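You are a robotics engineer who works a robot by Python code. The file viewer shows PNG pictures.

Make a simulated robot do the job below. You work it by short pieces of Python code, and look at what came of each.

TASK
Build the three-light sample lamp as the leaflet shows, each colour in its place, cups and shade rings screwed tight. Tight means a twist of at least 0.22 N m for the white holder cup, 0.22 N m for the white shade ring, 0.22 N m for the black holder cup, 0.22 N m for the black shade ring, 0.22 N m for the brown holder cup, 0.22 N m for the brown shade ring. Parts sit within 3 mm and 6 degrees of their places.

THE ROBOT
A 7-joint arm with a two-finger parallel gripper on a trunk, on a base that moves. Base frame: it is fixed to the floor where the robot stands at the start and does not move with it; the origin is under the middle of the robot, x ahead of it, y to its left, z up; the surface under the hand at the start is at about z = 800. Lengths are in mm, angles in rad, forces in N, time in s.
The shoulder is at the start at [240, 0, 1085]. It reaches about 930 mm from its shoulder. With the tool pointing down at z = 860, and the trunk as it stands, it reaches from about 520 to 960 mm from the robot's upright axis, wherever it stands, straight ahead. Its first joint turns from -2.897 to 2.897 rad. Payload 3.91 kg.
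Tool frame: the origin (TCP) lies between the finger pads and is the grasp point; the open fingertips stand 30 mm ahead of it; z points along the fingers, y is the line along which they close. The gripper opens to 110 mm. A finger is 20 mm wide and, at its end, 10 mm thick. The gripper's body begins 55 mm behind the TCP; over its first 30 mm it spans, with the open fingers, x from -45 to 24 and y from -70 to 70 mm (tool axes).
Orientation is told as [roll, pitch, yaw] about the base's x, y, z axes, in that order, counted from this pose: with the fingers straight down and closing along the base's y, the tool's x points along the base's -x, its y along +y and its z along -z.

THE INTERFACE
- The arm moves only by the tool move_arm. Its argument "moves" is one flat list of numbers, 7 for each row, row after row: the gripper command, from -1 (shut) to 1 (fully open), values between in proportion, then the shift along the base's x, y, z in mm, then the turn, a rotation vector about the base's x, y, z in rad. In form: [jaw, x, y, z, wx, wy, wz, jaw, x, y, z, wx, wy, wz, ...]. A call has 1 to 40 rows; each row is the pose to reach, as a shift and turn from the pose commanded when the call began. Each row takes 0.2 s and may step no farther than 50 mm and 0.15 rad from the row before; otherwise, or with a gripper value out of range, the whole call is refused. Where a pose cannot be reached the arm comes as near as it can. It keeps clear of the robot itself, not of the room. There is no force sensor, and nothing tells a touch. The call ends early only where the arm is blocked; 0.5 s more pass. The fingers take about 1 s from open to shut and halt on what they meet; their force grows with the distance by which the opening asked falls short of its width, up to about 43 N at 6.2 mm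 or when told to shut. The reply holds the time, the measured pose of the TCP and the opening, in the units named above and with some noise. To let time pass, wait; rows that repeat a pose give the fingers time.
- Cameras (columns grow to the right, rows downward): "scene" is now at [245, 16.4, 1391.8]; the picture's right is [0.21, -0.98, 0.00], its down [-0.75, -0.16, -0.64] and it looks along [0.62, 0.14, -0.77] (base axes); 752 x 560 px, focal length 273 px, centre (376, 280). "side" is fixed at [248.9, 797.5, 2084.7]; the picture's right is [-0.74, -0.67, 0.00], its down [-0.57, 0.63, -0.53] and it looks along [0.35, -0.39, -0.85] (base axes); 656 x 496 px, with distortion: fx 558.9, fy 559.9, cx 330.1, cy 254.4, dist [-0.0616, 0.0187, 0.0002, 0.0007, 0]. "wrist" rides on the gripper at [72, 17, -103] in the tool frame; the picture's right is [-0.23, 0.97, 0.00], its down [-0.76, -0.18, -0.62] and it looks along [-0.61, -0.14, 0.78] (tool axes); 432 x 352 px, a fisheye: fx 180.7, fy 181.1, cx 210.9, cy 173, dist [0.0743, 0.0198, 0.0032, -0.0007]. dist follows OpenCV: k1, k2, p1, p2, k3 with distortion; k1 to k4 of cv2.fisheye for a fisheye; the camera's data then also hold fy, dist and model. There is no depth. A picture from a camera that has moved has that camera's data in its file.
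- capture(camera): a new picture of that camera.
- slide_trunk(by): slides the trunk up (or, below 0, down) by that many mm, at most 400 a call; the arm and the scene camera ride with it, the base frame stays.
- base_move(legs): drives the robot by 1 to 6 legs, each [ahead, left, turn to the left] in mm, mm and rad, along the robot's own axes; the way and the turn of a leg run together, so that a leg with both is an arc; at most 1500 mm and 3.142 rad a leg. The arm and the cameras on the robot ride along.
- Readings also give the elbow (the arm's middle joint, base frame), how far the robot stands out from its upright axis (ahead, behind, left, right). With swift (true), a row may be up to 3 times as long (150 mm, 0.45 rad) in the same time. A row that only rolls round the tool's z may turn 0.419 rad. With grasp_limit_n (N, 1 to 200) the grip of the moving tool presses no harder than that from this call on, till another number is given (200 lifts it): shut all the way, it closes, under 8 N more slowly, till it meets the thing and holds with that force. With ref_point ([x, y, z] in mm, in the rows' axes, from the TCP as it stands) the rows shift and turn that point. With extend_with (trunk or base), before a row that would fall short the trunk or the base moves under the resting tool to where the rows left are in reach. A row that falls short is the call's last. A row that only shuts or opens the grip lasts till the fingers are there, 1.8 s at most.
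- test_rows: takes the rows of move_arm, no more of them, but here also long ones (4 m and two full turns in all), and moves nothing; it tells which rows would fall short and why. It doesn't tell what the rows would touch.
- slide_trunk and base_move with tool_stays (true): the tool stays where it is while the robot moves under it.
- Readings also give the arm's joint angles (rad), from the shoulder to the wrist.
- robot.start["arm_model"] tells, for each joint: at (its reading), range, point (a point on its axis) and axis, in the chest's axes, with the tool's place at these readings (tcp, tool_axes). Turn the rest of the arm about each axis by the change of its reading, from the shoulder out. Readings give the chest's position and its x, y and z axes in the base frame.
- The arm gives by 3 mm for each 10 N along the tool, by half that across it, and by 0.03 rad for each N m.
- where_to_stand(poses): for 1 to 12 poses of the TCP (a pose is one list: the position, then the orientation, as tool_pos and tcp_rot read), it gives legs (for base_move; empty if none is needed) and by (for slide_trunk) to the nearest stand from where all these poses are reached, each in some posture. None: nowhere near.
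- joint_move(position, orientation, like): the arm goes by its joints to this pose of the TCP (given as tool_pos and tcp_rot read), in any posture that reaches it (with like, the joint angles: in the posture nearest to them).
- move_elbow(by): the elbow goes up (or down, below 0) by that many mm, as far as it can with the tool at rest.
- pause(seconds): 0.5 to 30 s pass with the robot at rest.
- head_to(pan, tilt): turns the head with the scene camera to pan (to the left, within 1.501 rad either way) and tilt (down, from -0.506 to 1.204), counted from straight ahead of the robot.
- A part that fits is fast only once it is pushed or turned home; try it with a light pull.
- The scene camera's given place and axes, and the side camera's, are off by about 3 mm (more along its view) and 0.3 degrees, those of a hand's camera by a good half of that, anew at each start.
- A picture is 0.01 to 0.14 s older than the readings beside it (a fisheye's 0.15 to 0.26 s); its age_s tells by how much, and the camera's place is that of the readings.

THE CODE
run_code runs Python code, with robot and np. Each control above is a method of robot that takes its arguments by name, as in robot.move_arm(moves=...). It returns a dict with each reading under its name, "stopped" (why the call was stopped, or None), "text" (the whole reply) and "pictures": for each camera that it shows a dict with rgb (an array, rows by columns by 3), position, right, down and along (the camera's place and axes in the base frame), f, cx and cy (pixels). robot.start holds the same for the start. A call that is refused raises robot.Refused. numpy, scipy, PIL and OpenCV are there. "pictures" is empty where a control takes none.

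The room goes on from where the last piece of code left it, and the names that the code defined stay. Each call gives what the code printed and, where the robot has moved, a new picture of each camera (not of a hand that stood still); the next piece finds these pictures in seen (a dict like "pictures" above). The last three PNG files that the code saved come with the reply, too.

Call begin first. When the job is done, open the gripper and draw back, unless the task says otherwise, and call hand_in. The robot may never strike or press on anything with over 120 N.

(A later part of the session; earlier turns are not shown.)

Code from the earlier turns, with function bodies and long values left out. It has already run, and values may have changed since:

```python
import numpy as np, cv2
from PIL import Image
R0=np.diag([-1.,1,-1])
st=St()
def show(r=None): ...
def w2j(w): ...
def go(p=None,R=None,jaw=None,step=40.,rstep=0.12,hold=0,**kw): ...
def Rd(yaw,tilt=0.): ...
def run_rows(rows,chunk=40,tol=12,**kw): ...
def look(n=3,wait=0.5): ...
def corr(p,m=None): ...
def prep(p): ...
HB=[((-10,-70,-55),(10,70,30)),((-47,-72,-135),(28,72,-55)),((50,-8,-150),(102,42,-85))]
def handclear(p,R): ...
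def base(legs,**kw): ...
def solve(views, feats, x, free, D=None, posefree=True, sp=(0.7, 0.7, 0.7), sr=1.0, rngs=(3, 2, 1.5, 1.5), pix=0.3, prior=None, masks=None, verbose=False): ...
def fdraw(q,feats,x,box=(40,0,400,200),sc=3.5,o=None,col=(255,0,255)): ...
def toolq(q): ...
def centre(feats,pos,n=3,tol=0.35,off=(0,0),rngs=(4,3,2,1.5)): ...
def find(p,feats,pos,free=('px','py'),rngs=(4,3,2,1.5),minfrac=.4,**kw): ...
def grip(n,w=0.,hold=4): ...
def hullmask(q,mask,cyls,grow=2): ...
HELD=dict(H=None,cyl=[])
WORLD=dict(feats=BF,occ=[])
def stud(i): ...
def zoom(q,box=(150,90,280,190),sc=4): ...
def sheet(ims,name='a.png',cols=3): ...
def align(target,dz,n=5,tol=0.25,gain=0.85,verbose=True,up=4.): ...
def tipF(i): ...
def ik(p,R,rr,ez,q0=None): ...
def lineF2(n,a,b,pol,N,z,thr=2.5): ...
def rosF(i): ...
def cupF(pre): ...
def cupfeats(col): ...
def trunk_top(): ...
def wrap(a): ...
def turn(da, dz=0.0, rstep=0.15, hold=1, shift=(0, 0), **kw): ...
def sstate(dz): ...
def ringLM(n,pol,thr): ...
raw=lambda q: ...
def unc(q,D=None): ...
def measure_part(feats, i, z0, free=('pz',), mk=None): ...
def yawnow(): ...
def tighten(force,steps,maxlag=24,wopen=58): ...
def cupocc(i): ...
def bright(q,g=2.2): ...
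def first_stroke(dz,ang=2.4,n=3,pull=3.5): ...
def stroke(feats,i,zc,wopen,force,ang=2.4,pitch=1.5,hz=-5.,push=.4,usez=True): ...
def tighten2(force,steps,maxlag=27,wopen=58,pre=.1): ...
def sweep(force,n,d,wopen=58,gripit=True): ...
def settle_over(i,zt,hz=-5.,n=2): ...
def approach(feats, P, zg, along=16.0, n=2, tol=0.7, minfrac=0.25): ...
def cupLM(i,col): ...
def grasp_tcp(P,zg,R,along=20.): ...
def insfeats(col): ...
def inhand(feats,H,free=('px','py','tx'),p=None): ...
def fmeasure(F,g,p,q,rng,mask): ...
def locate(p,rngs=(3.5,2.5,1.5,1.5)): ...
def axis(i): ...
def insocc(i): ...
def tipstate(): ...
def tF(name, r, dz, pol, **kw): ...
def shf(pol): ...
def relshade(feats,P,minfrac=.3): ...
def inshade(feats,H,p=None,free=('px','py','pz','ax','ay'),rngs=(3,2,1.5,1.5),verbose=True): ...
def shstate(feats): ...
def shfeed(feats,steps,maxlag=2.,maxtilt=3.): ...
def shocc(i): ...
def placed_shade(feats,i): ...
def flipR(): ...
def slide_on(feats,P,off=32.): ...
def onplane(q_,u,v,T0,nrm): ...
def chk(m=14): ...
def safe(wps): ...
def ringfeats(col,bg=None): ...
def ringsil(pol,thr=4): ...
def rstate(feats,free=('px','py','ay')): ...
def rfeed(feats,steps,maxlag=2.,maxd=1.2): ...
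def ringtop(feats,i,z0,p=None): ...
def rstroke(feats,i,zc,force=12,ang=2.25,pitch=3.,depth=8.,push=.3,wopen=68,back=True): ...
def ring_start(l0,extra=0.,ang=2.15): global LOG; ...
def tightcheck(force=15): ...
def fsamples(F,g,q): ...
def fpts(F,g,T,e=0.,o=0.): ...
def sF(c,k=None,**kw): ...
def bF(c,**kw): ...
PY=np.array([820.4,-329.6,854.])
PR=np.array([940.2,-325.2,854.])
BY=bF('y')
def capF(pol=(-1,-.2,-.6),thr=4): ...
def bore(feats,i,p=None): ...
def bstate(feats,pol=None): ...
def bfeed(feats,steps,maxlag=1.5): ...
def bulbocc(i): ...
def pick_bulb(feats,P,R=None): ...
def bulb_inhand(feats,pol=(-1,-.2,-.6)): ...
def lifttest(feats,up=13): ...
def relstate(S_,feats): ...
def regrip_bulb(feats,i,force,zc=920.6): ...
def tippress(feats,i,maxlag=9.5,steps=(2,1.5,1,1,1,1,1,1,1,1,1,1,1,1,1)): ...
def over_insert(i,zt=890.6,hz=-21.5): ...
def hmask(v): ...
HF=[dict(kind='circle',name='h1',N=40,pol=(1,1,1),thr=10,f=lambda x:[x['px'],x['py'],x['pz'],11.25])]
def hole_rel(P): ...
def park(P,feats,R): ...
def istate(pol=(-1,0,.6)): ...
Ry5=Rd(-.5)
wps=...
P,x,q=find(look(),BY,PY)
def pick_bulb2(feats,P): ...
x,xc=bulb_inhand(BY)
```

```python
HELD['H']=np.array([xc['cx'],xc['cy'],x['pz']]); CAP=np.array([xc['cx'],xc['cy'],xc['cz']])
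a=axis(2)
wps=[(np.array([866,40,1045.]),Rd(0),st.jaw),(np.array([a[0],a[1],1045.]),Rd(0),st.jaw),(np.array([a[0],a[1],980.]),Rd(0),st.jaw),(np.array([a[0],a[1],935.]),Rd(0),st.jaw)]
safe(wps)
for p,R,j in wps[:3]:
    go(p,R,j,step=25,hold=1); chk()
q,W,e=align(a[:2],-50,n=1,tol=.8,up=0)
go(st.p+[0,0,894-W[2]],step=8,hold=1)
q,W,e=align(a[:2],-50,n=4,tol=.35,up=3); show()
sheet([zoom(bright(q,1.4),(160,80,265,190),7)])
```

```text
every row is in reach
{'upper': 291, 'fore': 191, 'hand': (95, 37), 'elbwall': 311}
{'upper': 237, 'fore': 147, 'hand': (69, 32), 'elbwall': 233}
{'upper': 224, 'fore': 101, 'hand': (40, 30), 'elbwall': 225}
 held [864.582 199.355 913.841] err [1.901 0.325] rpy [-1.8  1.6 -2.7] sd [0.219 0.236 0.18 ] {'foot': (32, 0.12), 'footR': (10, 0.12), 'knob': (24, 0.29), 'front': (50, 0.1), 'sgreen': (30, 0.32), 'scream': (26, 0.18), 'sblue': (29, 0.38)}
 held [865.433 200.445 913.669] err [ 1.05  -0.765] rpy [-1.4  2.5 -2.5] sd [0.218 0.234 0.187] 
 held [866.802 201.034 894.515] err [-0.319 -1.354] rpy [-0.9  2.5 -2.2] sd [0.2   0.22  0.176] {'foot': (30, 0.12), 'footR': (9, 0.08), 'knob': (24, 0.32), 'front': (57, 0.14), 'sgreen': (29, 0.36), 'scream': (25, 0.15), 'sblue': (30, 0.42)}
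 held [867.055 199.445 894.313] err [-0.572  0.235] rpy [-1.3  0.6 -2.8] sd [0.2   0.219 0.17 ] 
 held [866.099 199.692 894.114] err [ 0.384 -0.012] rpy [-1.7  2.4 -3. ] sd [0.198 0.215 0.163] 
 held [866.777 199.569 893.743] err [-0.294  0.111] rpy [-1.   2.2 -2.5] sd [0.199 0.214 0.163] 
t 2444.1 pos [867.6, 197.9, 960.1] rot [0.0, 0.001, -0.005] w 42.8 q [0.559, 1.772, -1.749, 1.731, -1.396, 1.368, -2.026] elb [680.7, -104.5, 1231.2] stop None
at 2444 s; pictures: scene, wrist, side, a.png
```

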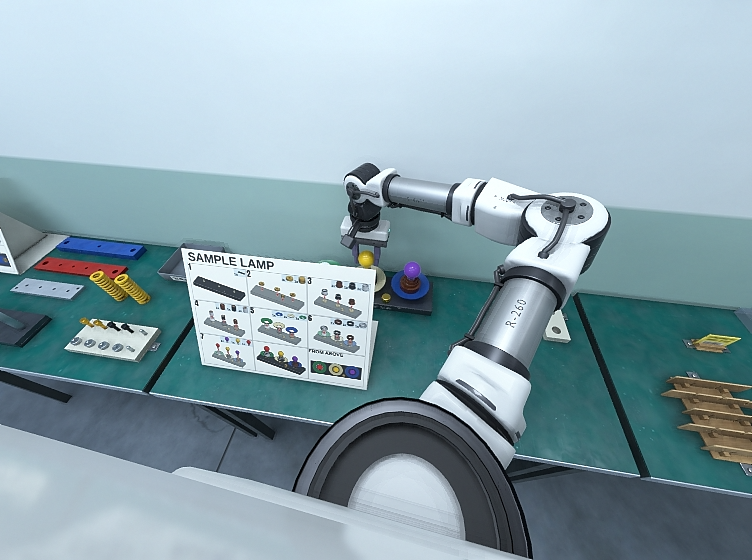

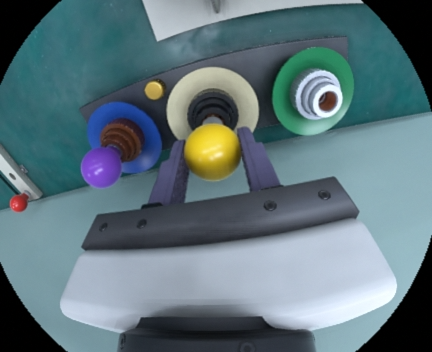

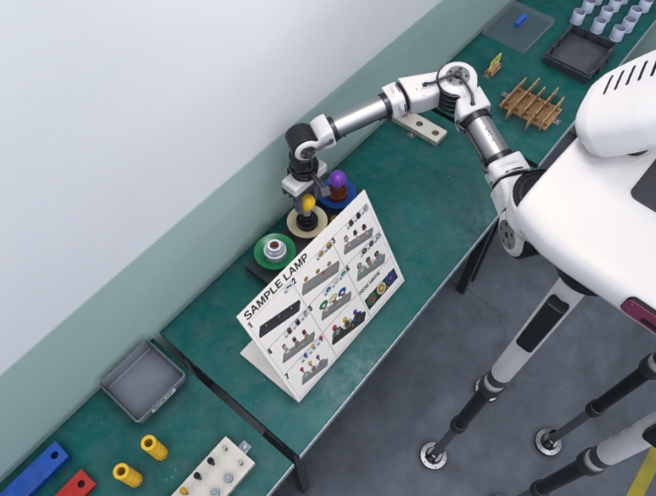

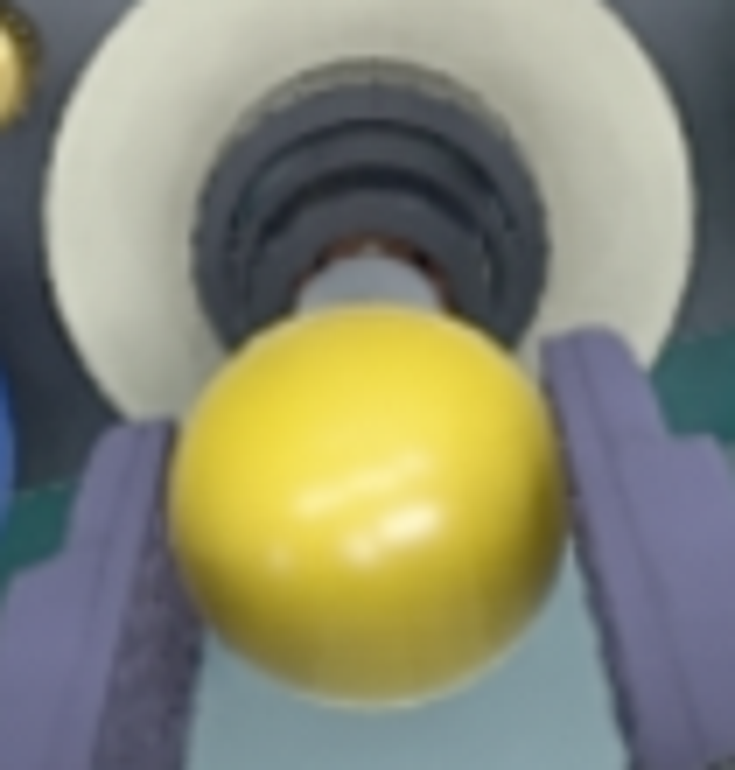

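```python
q,W,l,l0=bfeed(BY,[3,2,2,2,4,4,3,1.5,1,1,1,1,1,1,1],maxlag=2.5)
```

```text
globe [866.91 199.65 943.78] lag [-1.3  0.4  0.3] slip z -0.3 w 42.8 yaw -0.00 lag -2 {'y': (27, 0.08)}
globe [866.97 199.74 940.6 ] lag [-1.3  0.5  0.1] slip z -0.4 w 42.8 yaw -0.00 lag -3 {'y': (27, 0.05)}
globe [865.92 199.63 939.34] lag [-2.3  0.4  0.8] slip z -0.3 w 42.8 yaw -0.00 lag -3 {'y': (27, 0.05)}
globe [866.06 199.71 937.14] lag [-2.2  0.4  0.6] slip z -0.3 w 42.8 yaw -0.00 lag -3 {'y': (27, 0.04)}
globe [867.08 199.96 934.93] lag [-1.2  0.7  0.4] slip z -0.3 w 42.8 yaw -0.00 lag -2 {'y': (27, 0.06)}
globe [866.27 199.66 931.29] lag [-2.   0.4  0.8] slip z -0.3 w 42.8 yaw -0.00 lag -3 {'y': (27, 0.06)}
globe [866.23 199.58 927.4 ] lag [-2.   0.3  0.9] slip z -0.4 w 42.8 yaw -0.00 lag -3 {'y': (27, 0.11)}
globe [866.15 200.32 924.02] lag [-2.1  1.1  0.5] slip z -0.3 w 42.8 yaw -0.00 lag -3 {'y': (27, 0.11)}
globe [866.09 200.31 922.8 ] lag [-2.2  1.1  0.8] slip z -0.3 w 42.8 yaw -0.00 lag -3 {'y': (27, 0.12)}
globe [866.06 200.24 921.89] lag [-2.2  1.   0.9] slip z -0.4 w 42.8 yaw -0.00 lag -3 {'y': (27, 0.1)}
globe [866.06 200.36 920.58] lag [-2.2  1.1  0.6] slip z -0.4 w 42.8 yaw -0.00 lag -3 {'y': (27, 0.08)}
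globe [866.43 200.43 920.98] lag [-1.8  1.2  2. ] slip z -0.4 w 42.8 yaw -0.00 lag -3 {'y': (27, 0.14)}
globe [866.52 200.43 921.03] lag [-1.7  1.2  3. ] slip z -0.3 w 42.8 yaw -0.00 lag -3 {'y': (27, 0.1)}
  resistance
at 2458 s; pictures: scene, wrist, side, a.png
```

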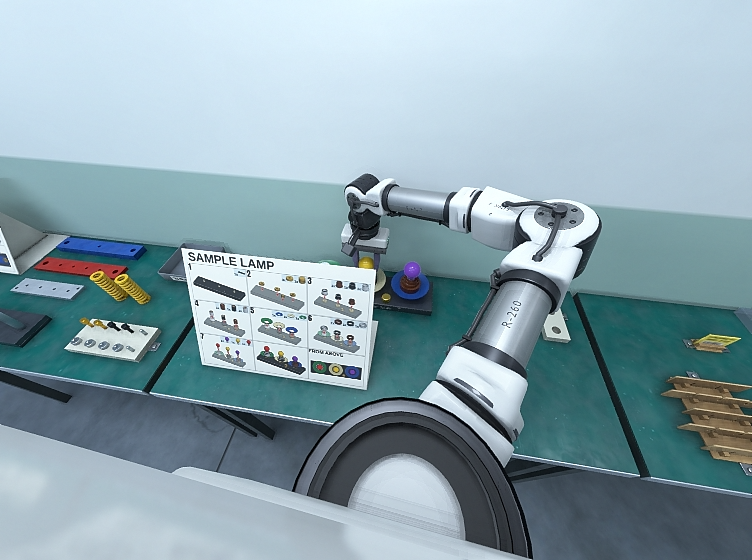

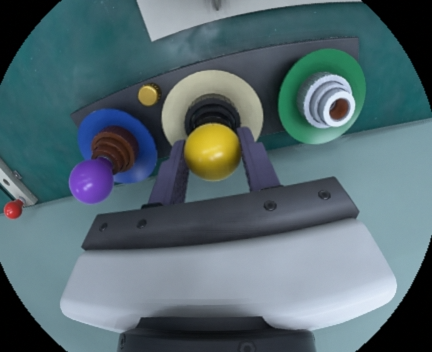

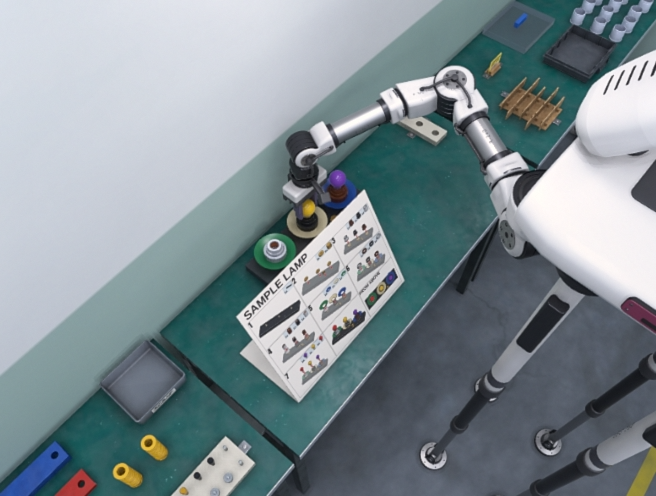

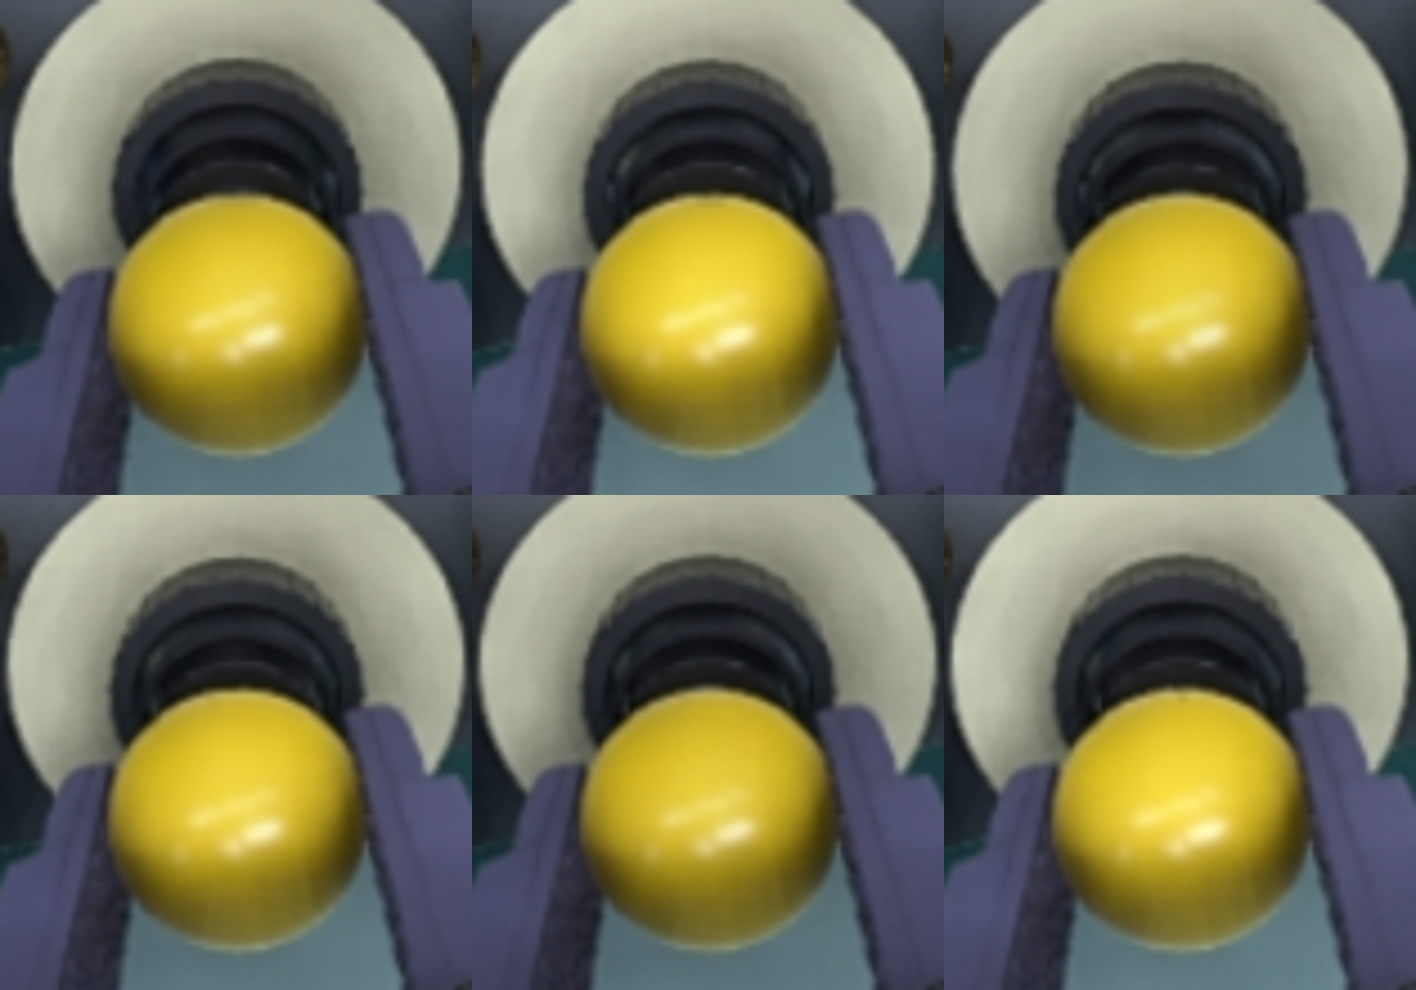

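```python
zp=st.p[2]
for d in (2.3,.7,.6):
    go(st.p+[0,0,d],step=1.5,hold=1); bstate(BY)
go([st.p[0],st.p[1],zp],step=1.5,hold=1); bstate(BY)
go(st.p+[0,0,2.0],step=1.5,hold=1); bstate(BY)
```

```text
globe [866.55 200.42 921.01] lag [-1.7  1.2  0.7] slip z -0.3 w 42.8 yaw -0.00 lag -2 {'y': (27, 0.12)}
globe [866.4  200.42 921.05] lag [-1.9  1.2  0. ] slip z -0.4 w 42.8 yaw -0.00 lag -2 {'y': (27, 0.1)}
globe [866.41 200.4  921.08] lag [-1.9  1.1 -0.5] slip z -0.4 w 42.8 yaw -0.00 lag -2 {'y': (27, 0.1)}
globe [866.51 200.43 921.01] lag [-1.7  1.2  3. ] slip z -0.4 w 42.8 yaw -0.00 lag -2 {'y': (27, 0.09)}
globe [866.53 200.42 921.04] lag [-1.7  1.2  1. ] slip z -0.3 w 42.8 yaw -0.00 lag -2 {'y': (27, 0.08)}
at 2463 s; pictures: scene, wrist, side
```

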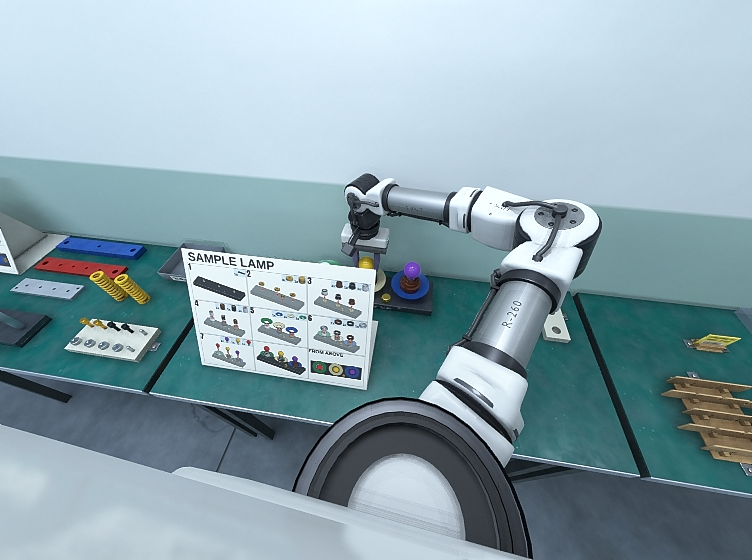

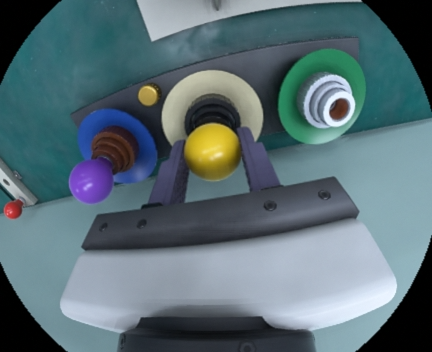

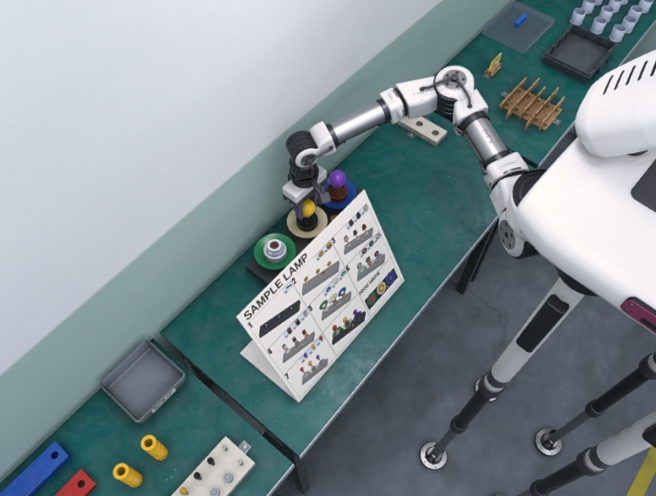

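```python
run_rows([(st.p,st.R,w2j(60))]*4); HELD['H']=None
WORLD['occ']=WORLD['occ']+bulbocc(2)
go(st.p+[0,0,45],step=8); go([st.p[0],st.p[1],1030],step=20,hold=1); chk()
qy=locate(look())
go([855,-120,1030],step=30); go([855,-120,1000],step=30,hold=1); chk()
base([[4,-258,0]],tool_stays=True); trunk_top(); show(); chk()
Rr=Rd(0,.25); print(Rr)
pg=grasp_tcp(PR,854,Rr,15.5); print(pg,handclear(pg,Rr))
for t in (.15,.2,.25,.3,.35):
    R_=Rd(0,t); p_=grasp_tcp(PR,854,R_,15.5); print(t,handclear(p_,R_),handclear(p_+[0,0,70],R_))
print(HB)
```

```text
{'upper': 233, 'fore': 137, 'hand': (59, 31), 'elbwall': 230}
{'upper': 303, 'fore': 268, 'hand': (221, 57), 'elbwall': 389}
base [119.8, -192.1, -0.025] None
t 2477.1 pos [853.0, -124.3, 998.9] rot [0.001, 0.0, -0.002] w 59.9 q [0.735, 1.817, -1.662, 1.822, -1.353, 1.424, -2.103] elb [642.0, -414.0, 1251.1] stop None
{'upper': 434, 'fore': 271, 'hand': (224, 57), 'elbwall': 273}
[[-0.969  0.     0.247]
 [ 0.     1.     0.   ]
 [-0.247  0.    -0.969]]
[ 936.365 -325.2    869.018] (436, 15)
0.15 (440, 7) (434, 7)
0.2 (438, 11) (432, 11)
0.25 (436, 15) (429, 15)
0.3 (434, 19) (427, 19)
0.35 (431, 23) (425, 23)
[((-10, -70, -55), (10, 70, 30)), ((-47, -72, -135), (28, 72, -55)), ((50, -8, -150), (102, 42, -85))]
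at 2477 s; pictures: scene, wrist, side
```

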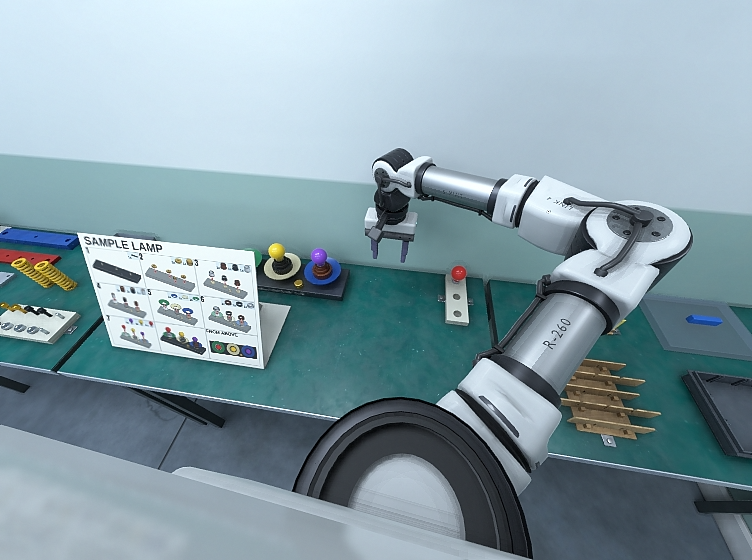

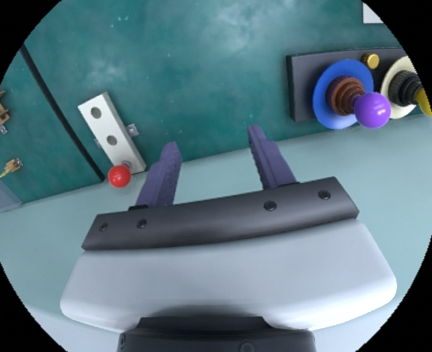

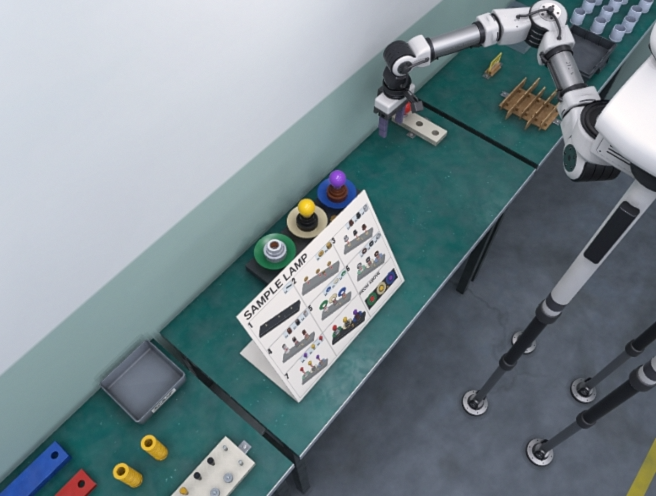

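```python
Rr=Rd(0,.35); BR=bF('r')
pg=grasp_tcp(PR,854,Rr,15.5)
wps=[(np.array([880,-325,980.]),Rr,w2j(64)),(pg-70*Rr[:,2],Rr,w2j(64)),(pg-35*Rr[:,2],Rr,w2j(64)),(pg,Rr,w2j(64)),(pg+[0,0,40],Rr,w2j(64)),(pg+[-120,-5,40],Rr,w2j(64)),(pg+[-120,-5,0],Rr,w2j(64))]
safe(wps)
for p,R,j in wps[:2]:
    go(p,R,j,step=25,hold=1); chk()
show()
P,x,q=find(look(),BR,PR); print(P,solve.info)
Image.fromarray(fdraw(q,BR,x,box=(150,60,280,190),sc=6)).save('a.png')
```

```text
every row is in reach
{'upper': 435, 'fore': 434, 'hand': (411, 79), 'elbwall': 409}
{'upper': 435, 'fore': 433, 'hand': (420, 47), 'elbwall': 380}
t 2480.3 pos [910.6, -326.6, 936.3] rot [0.004, -0.344, 0.0] w 63.6 q [1.127, 1.698, -1.765, 1.824, -1.724, 1.084, -2.412] elb [537.4, -509.7, 1202.0] stop None
[ 942.354 -326.512  854.   ] {'r': (48, 0.18)}
at 2481 s; pictures: scene, wrist, side, a.png
```

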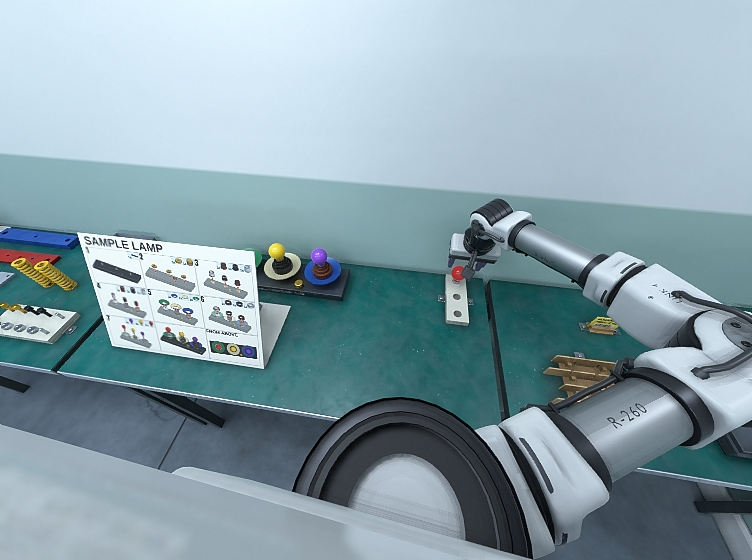

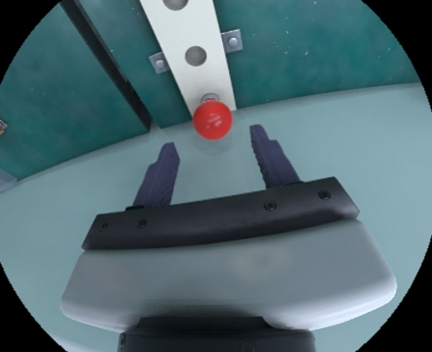

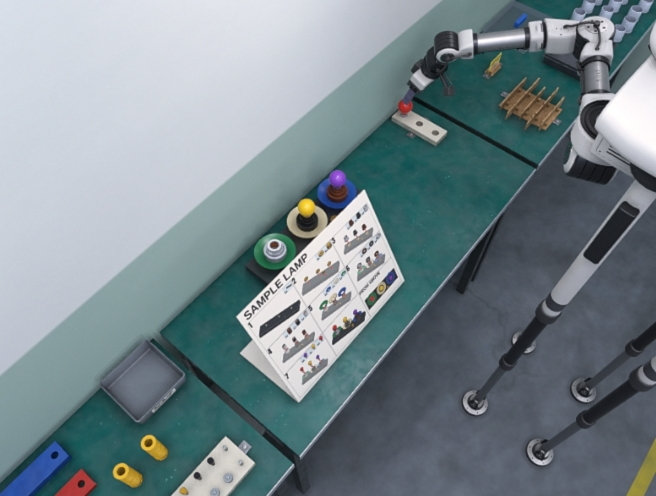

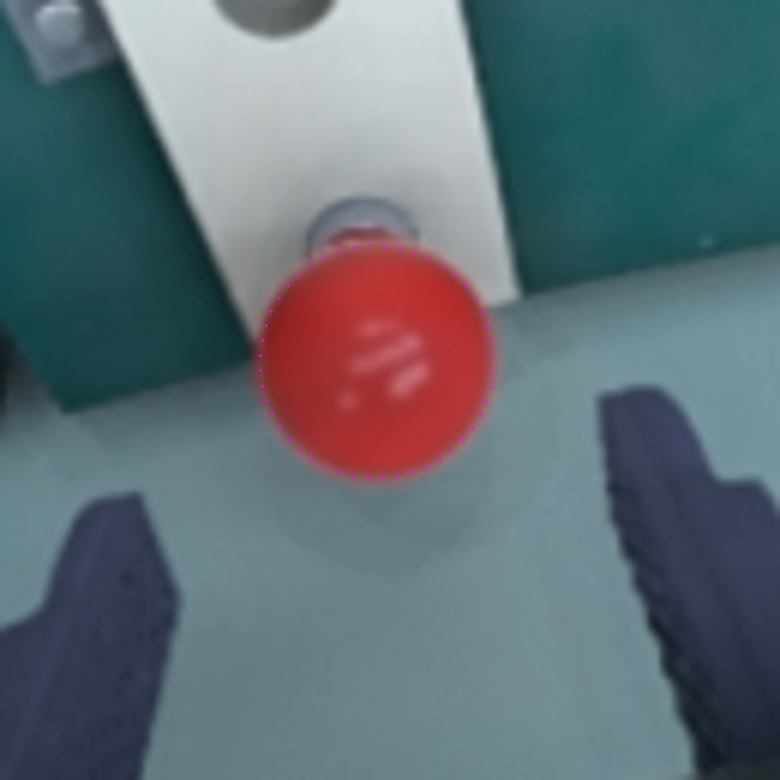

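```python
pg=grasp_tcp([941.3,-326.3],854,Rr,15.5)
go(pg-30*Rr[:,2],step=12,hold=1); chk()
def sph(feats,P):
    x,_,qs=solve([look()],feats,dict(px=P[0],py=P[1],pz=P[2],R=22.),['px','py','pz'],posefree=False,rngs=(4,3,2,1.5)); P=np.array([x['px'],x['py'],x['pz']])
    tp,tR=toolq(qs[0]); h=R0.T@tR.T@(P-tp); print('P',P,'in hand',np.round(h,2),solve.info); return P,h,x,qs[0]
P,h,x,q=sph(BR,P)
e=st.R@(R0@(h-np.array([0,.25,-45.5]))); print(e)
assert np.linalg.norm(e)<5
go(st.p+e+30*Rr[:,2],step=8,hold=1); chk()
for k in range(2):
    P,h,x,q=sph(BR,P); e=st.R@(R0@(h-np.array([0,.25,-15.5]))); print(e)
    if abs(e[1])<.6 and np.linalg.norm(e)<1.5 or k==1: break
    assert np.linalg.norm(e)<5
    t=st.p+e*.85; run_rows([(t+[0,0,2],st.R,st.jaw)]*2+[(t,st.R,st.jaw)]*2)
grip(8,hold=4); show()
go(st.p+[0,0,20],step=4); go(st.p+[-10,0,20],step=10); go(st.p+[-50,70,20],step=15,hold=1); chk()
P,h,x,q=sph(BR,P+[-60,70,60])
sheet([zoom(q,(160,80,265,190),7)])
```

```text
{'upper': 435, 'fore': 434, 'hand': (427, 33), 'elbwall': 365}
P [ 942.435 -325.991  852.545] in hand [  1.55  -0.17 -48.49] {'r': (48, 0.09)}
[ 2.483 -0.419 -2.273]
{'upper': 435, 'fore': 439, 'hand': (435, 19), 'elbwall': 352}
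P [ 942.374 -325.75   853.22 ] in hand [ -0.77   1.23 -14.12] {'r': (48, 0.19)}
[-1.194  0.978  1.03 ]
P [ 940.851 -325.185  853.291] in hand [  0.3    0.39 -15.35] {'r': (48, 0.24)}
[0.228 0.136 0.246]
t 2488.9 pos [937.8, -326.1, 868.3] rot [0.005, -0.344, 0.001] w 43.3 q [1.042, 1.597, -1.861, 1.686, -1.81, 1.005, -2.428] elb [567.1, -496.5, 1162.7] stop None
{'upper': 434, 'fore': 358, 'hand': (343, 77), 'elbwall': 364}
P [ 883.147 -256.785  913.275] in hand [  0.51   0.01 -15.29] {'r': (28, 0.14)}
at 2493 s; pictures: scene, wrist, side, a.png
```

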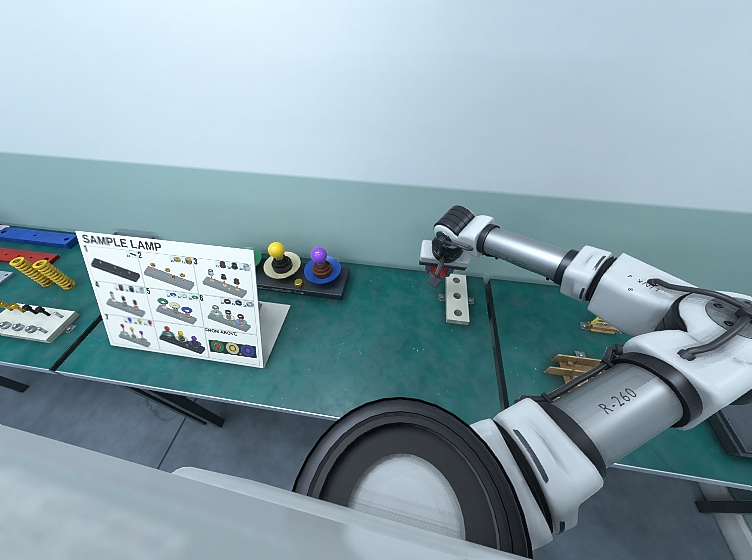

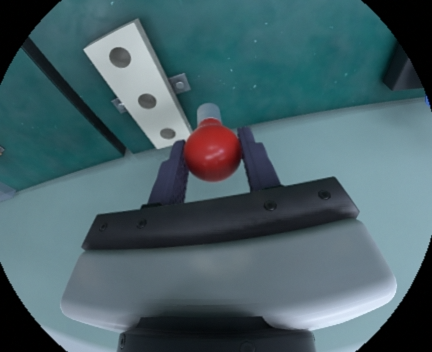

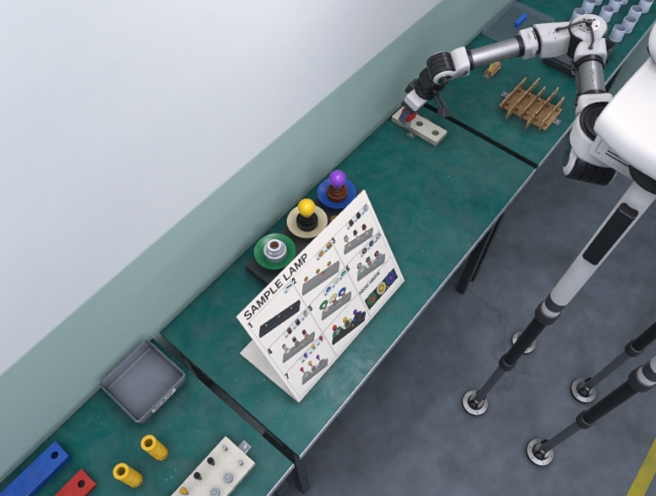

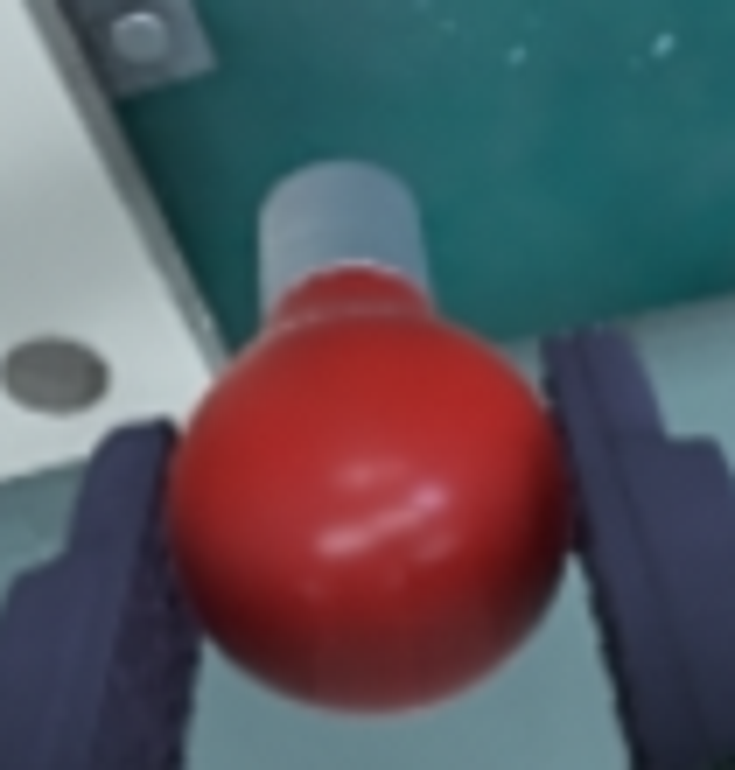

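```python
print(HF)
p=look(6)
x,_,qs=solve([p],BR,dict(px=P[0],py=P[1],pz=P[2],R=22.),['px','py','pz'],posefree=False,rngs=(3,2,1.5,1.5))
xc,_,_=solve([p],capF(),dict(cx=x['px'],cy=x['py'],cz=x['pz']-49.1,cr=10.7),['cx','cy'],posefree=False,rngs=(3,2,1.5,1.5)); print(x,xc,solve.info)
tp,tR=toolq(qs[0]); Hh=R0.T@tR.T@(np.array([x['px'],x['py'],x['pz']])-tp); CAP=R0.T@tR.T@(np.array([xc['cx'],xc['cy'],xc['cz']])-tp); print(Hh,CAP)
o=fdraw(qs[0],BR,x,box=(165,90,260,185),sc=8); Image.fromarray(fdraw(qs[0],capF(),xc,box=(165,90,260,185),sc=8,o=o)).save('a.png')
```

```text
[{'kind': 'circle', 'name': 'h1', 'N': 40, 'pol': (1, 1, 1), 'thr': 10, 'f': <function <lambda> at 0x7fc4e5e5dc60>}]
{'px': np.float64(883.0681646955223), 'py': np.float64(-256.78904673525426), 'pz': np.float64(913.3242988782531), 'R': 22.0} {'cx': np.float64(882.2963332397785), 'cy': np.float64(-256.7017535587728), 'cz': np.float64(864.2242988782531), 'cr': 10.7} {'cap': (20, 0.06)}
[  0.453  -0.009 -15.211] [-16.995  -0.02  -61.113]
at 2494 s; pictures: scene, wrist, side, a.png
```

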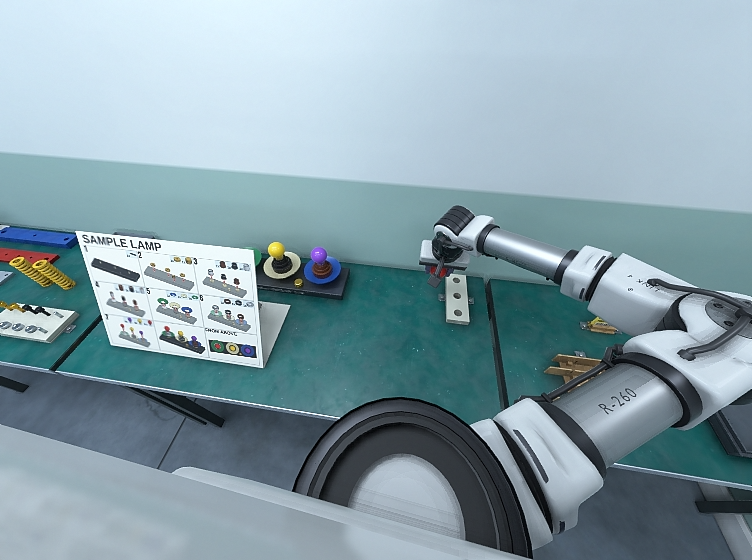

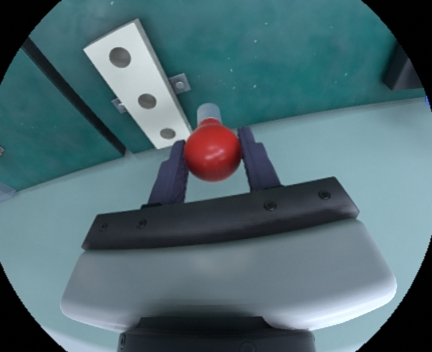

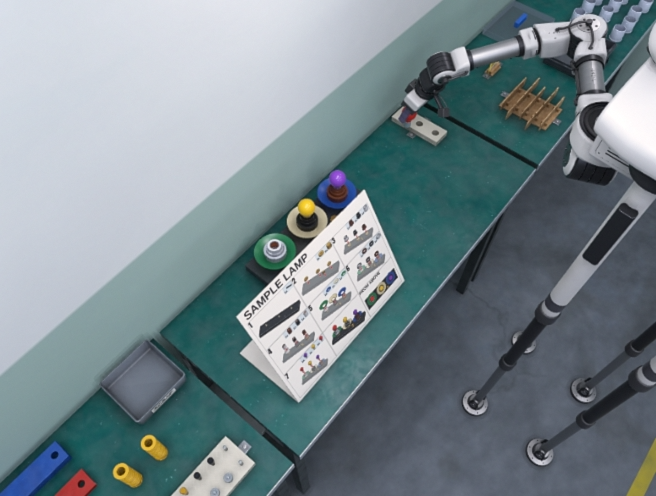

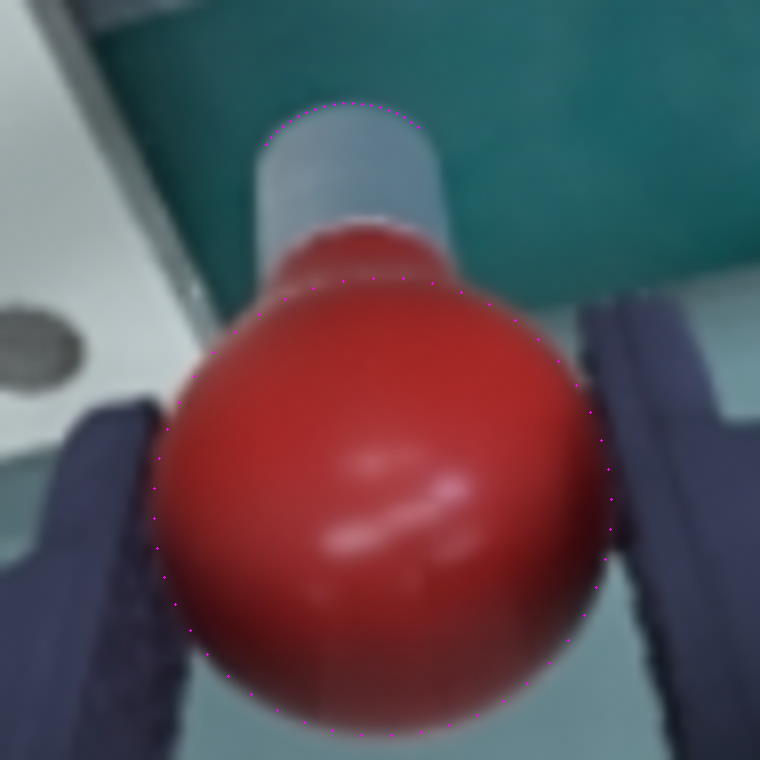

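```python
HELD['H']=Hh.copy()
def hmask(v):
    q0=corr(prep(v)); tp,tR=toolq(q0); g=tp+tR@(R0@HELD['H']); c=tp+tR@(R0@CAP)
    return hullmask(q0,v['mask'],[(g[0],g[1],g[2]-8,g[2]+8,23,23),(g[0],g[1],g[2],g[2]-28,20,12),(c[0],c[1],c[2],c[2]+25,11.3,11.3),(g[0],g[1],g[2]+8,g[2]+22,22,10)],1)
gz=park(np.array([820.5,-330.]),BR,Rr); show()
```

```text
hole [ 822.19 -330.13] cap [ 820.01 -329.45  845.91] e [ 2.17 -0.68] {'h1': (31, 0.07)}
hole [ 820.72 -329.89] cap [ 821.02 -330.12  823.12] e [-0.3   0.23] {'h1': (17, 0.05)}
hole [ 822.1  -330.04] cap [ 822.27 -331.05  823.04] e [-0.18  1.01] {'h1': (17, 0.08)}
hole [ 821.24 -330.34] cap [ 820.56 -330.02  823.16] e [ 0.69 -0.32] {'h1': (16, 0.05)}
hole [ 821.18 -330.1 ] cap [ 821.48 -329.79  822.8 ] e [-0.3  -0.32] {'h1': (17, 0.05)}
hole [ 821.98 -331.17] cap [ 822.01 -331.8   823.6 ] e [-0.04  0.63] {'h1': (19, 0.06)}
globe z 866.1 lag -0.5 slip 0.1
globe z 865.4 lag 0.8 slip 0.1
globe z 862.8 lag 0.2 slip 0.1
globe z 860.9 lag 0.4 slip 0.1
globe z 857.1 lag -0.5 slip 0.1
globe z 855.7 lag 0.1 slip 0.2
globe z 853.2 lag -0.8 slip 0.2
globe z 853.6 lag 0.5 slip 0.2
globe z 853.6 lag 1.5 slip 0.2
globe z 853.4 lag 2.3 slip 0.5
resistance
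t 2514.3 pos [816.1, -329.9, 868.7] rot [0.004, -0.346, 0.002] w 43.3 q [1.312, 1.677, -1.899, 2.108, -1.93, 0.997, -2.248] elb [480.1, -540.3, 1181.6] stop None
at 2514 s; pictures: scene, wrist, side, a.png
```

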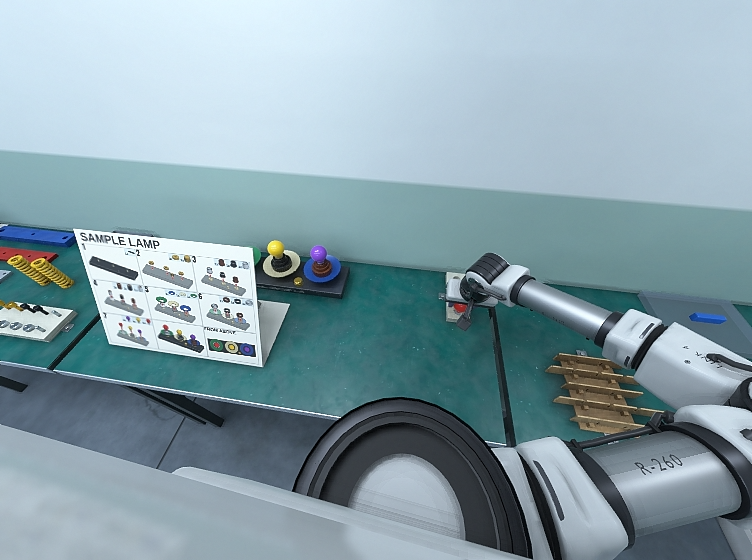

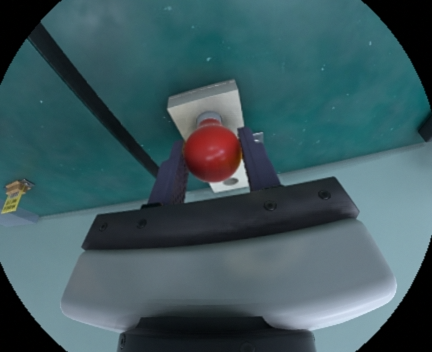

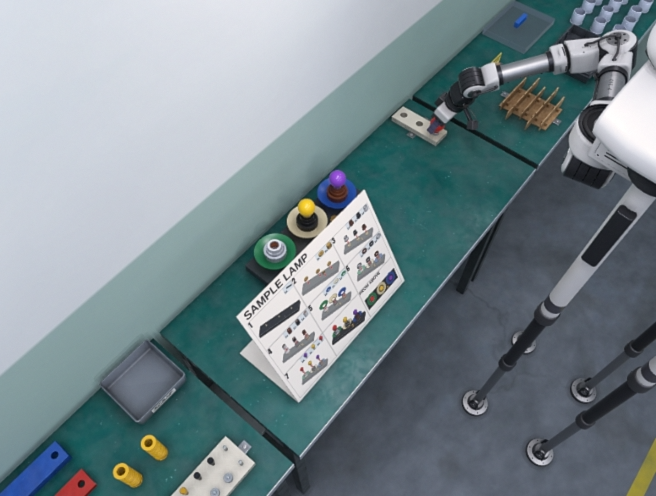

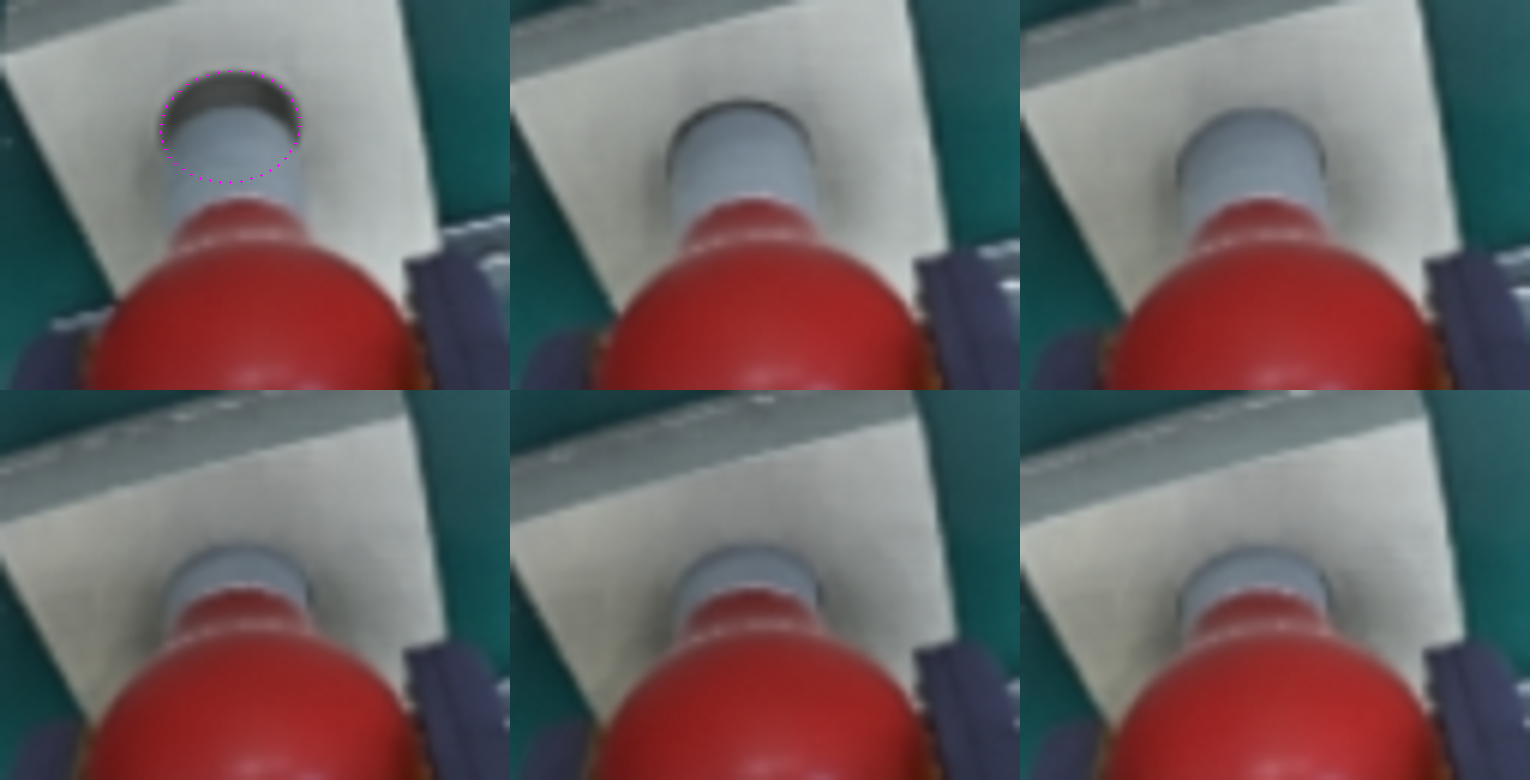

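```python
go(st.p+[0,0,2.5],step=2,hold=1); run_rows([(st.p,st.R,w2j(64))]*4); HELD['H']=None
go(st.p-60*Rr[:,2],step=12,hold=1)
go([821,-330,940],Rd(0),step=20,hold=1); chk()
P,x,q=find(look(),BR,[821,-330,853.5]); print(P,solve.info)
pick_bulb2(BR,np.r_[P[:2],854])
go([830,-230,1000],step=25,hold=1)
x,xc=bulb_inhand(BR)
```

```text
{'upper': 432, 'fore': 436, 'hand': (412, 100), 'elbwall': 397}
[ 818.433 -329.728  853.5  ] {'r': (48, 0.09)}
part [ 819.138 -329.82   854.   ] tip [ 816.662 -329.553  872.619] err [  2.476  -0.267 -18.619] {'r': (48, 0.12)}
part [ 819.293 -330.251  854.   ] tip [ 819.286 -331.552  872.732] err [  0.007   1.301 -18.732] {'r': (48, 0.14)}
part [ 818.884 -331.201  854.   ] tip [ 818.392 -331.098  872.908] err [  0.492  -0.102 -18.908] {'r': (48, 0.14)}
{'upper': 431, 'fore': 429, 'hand': (416, 98), 'elbwall': 384}
part [ 819.775 -330.466  854.   ] e [ 0.28  -1.946 -1.675] {'r': (47, 0.38)}
part [ 819.736 -328.712  854.   ] e [-0.279  0.04   0.622] {'r': (48, 0.27)}
t 2529.4 pos [821.7, -330.8, 868.5] rot [0.0, 0.001, -0.001] w 43.0 q [1.141, 1.719, -1.895, 1.873, -1.522, 1.218, -2.468] elb [535.8, -514.9, 1196.9] stop None
{'px': np.float64(-0.10679091458968665), 'py': np.float64(0.19892989121448418), 'pz': np.float64(-15.087389639121783), 'R': 22.0} {'r': (27, 0.1)}
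{'cx': np.float64(0.023727428983504432), 'cy': np.float64(0.2608302528444419), 'cz': np.float64(-64.18738963912179), 'cr': 10.7} {'cap': (20, 0.05)} [0.087 0.135]
at 2534 s; pictures: scene, wrist, side, a.png
```

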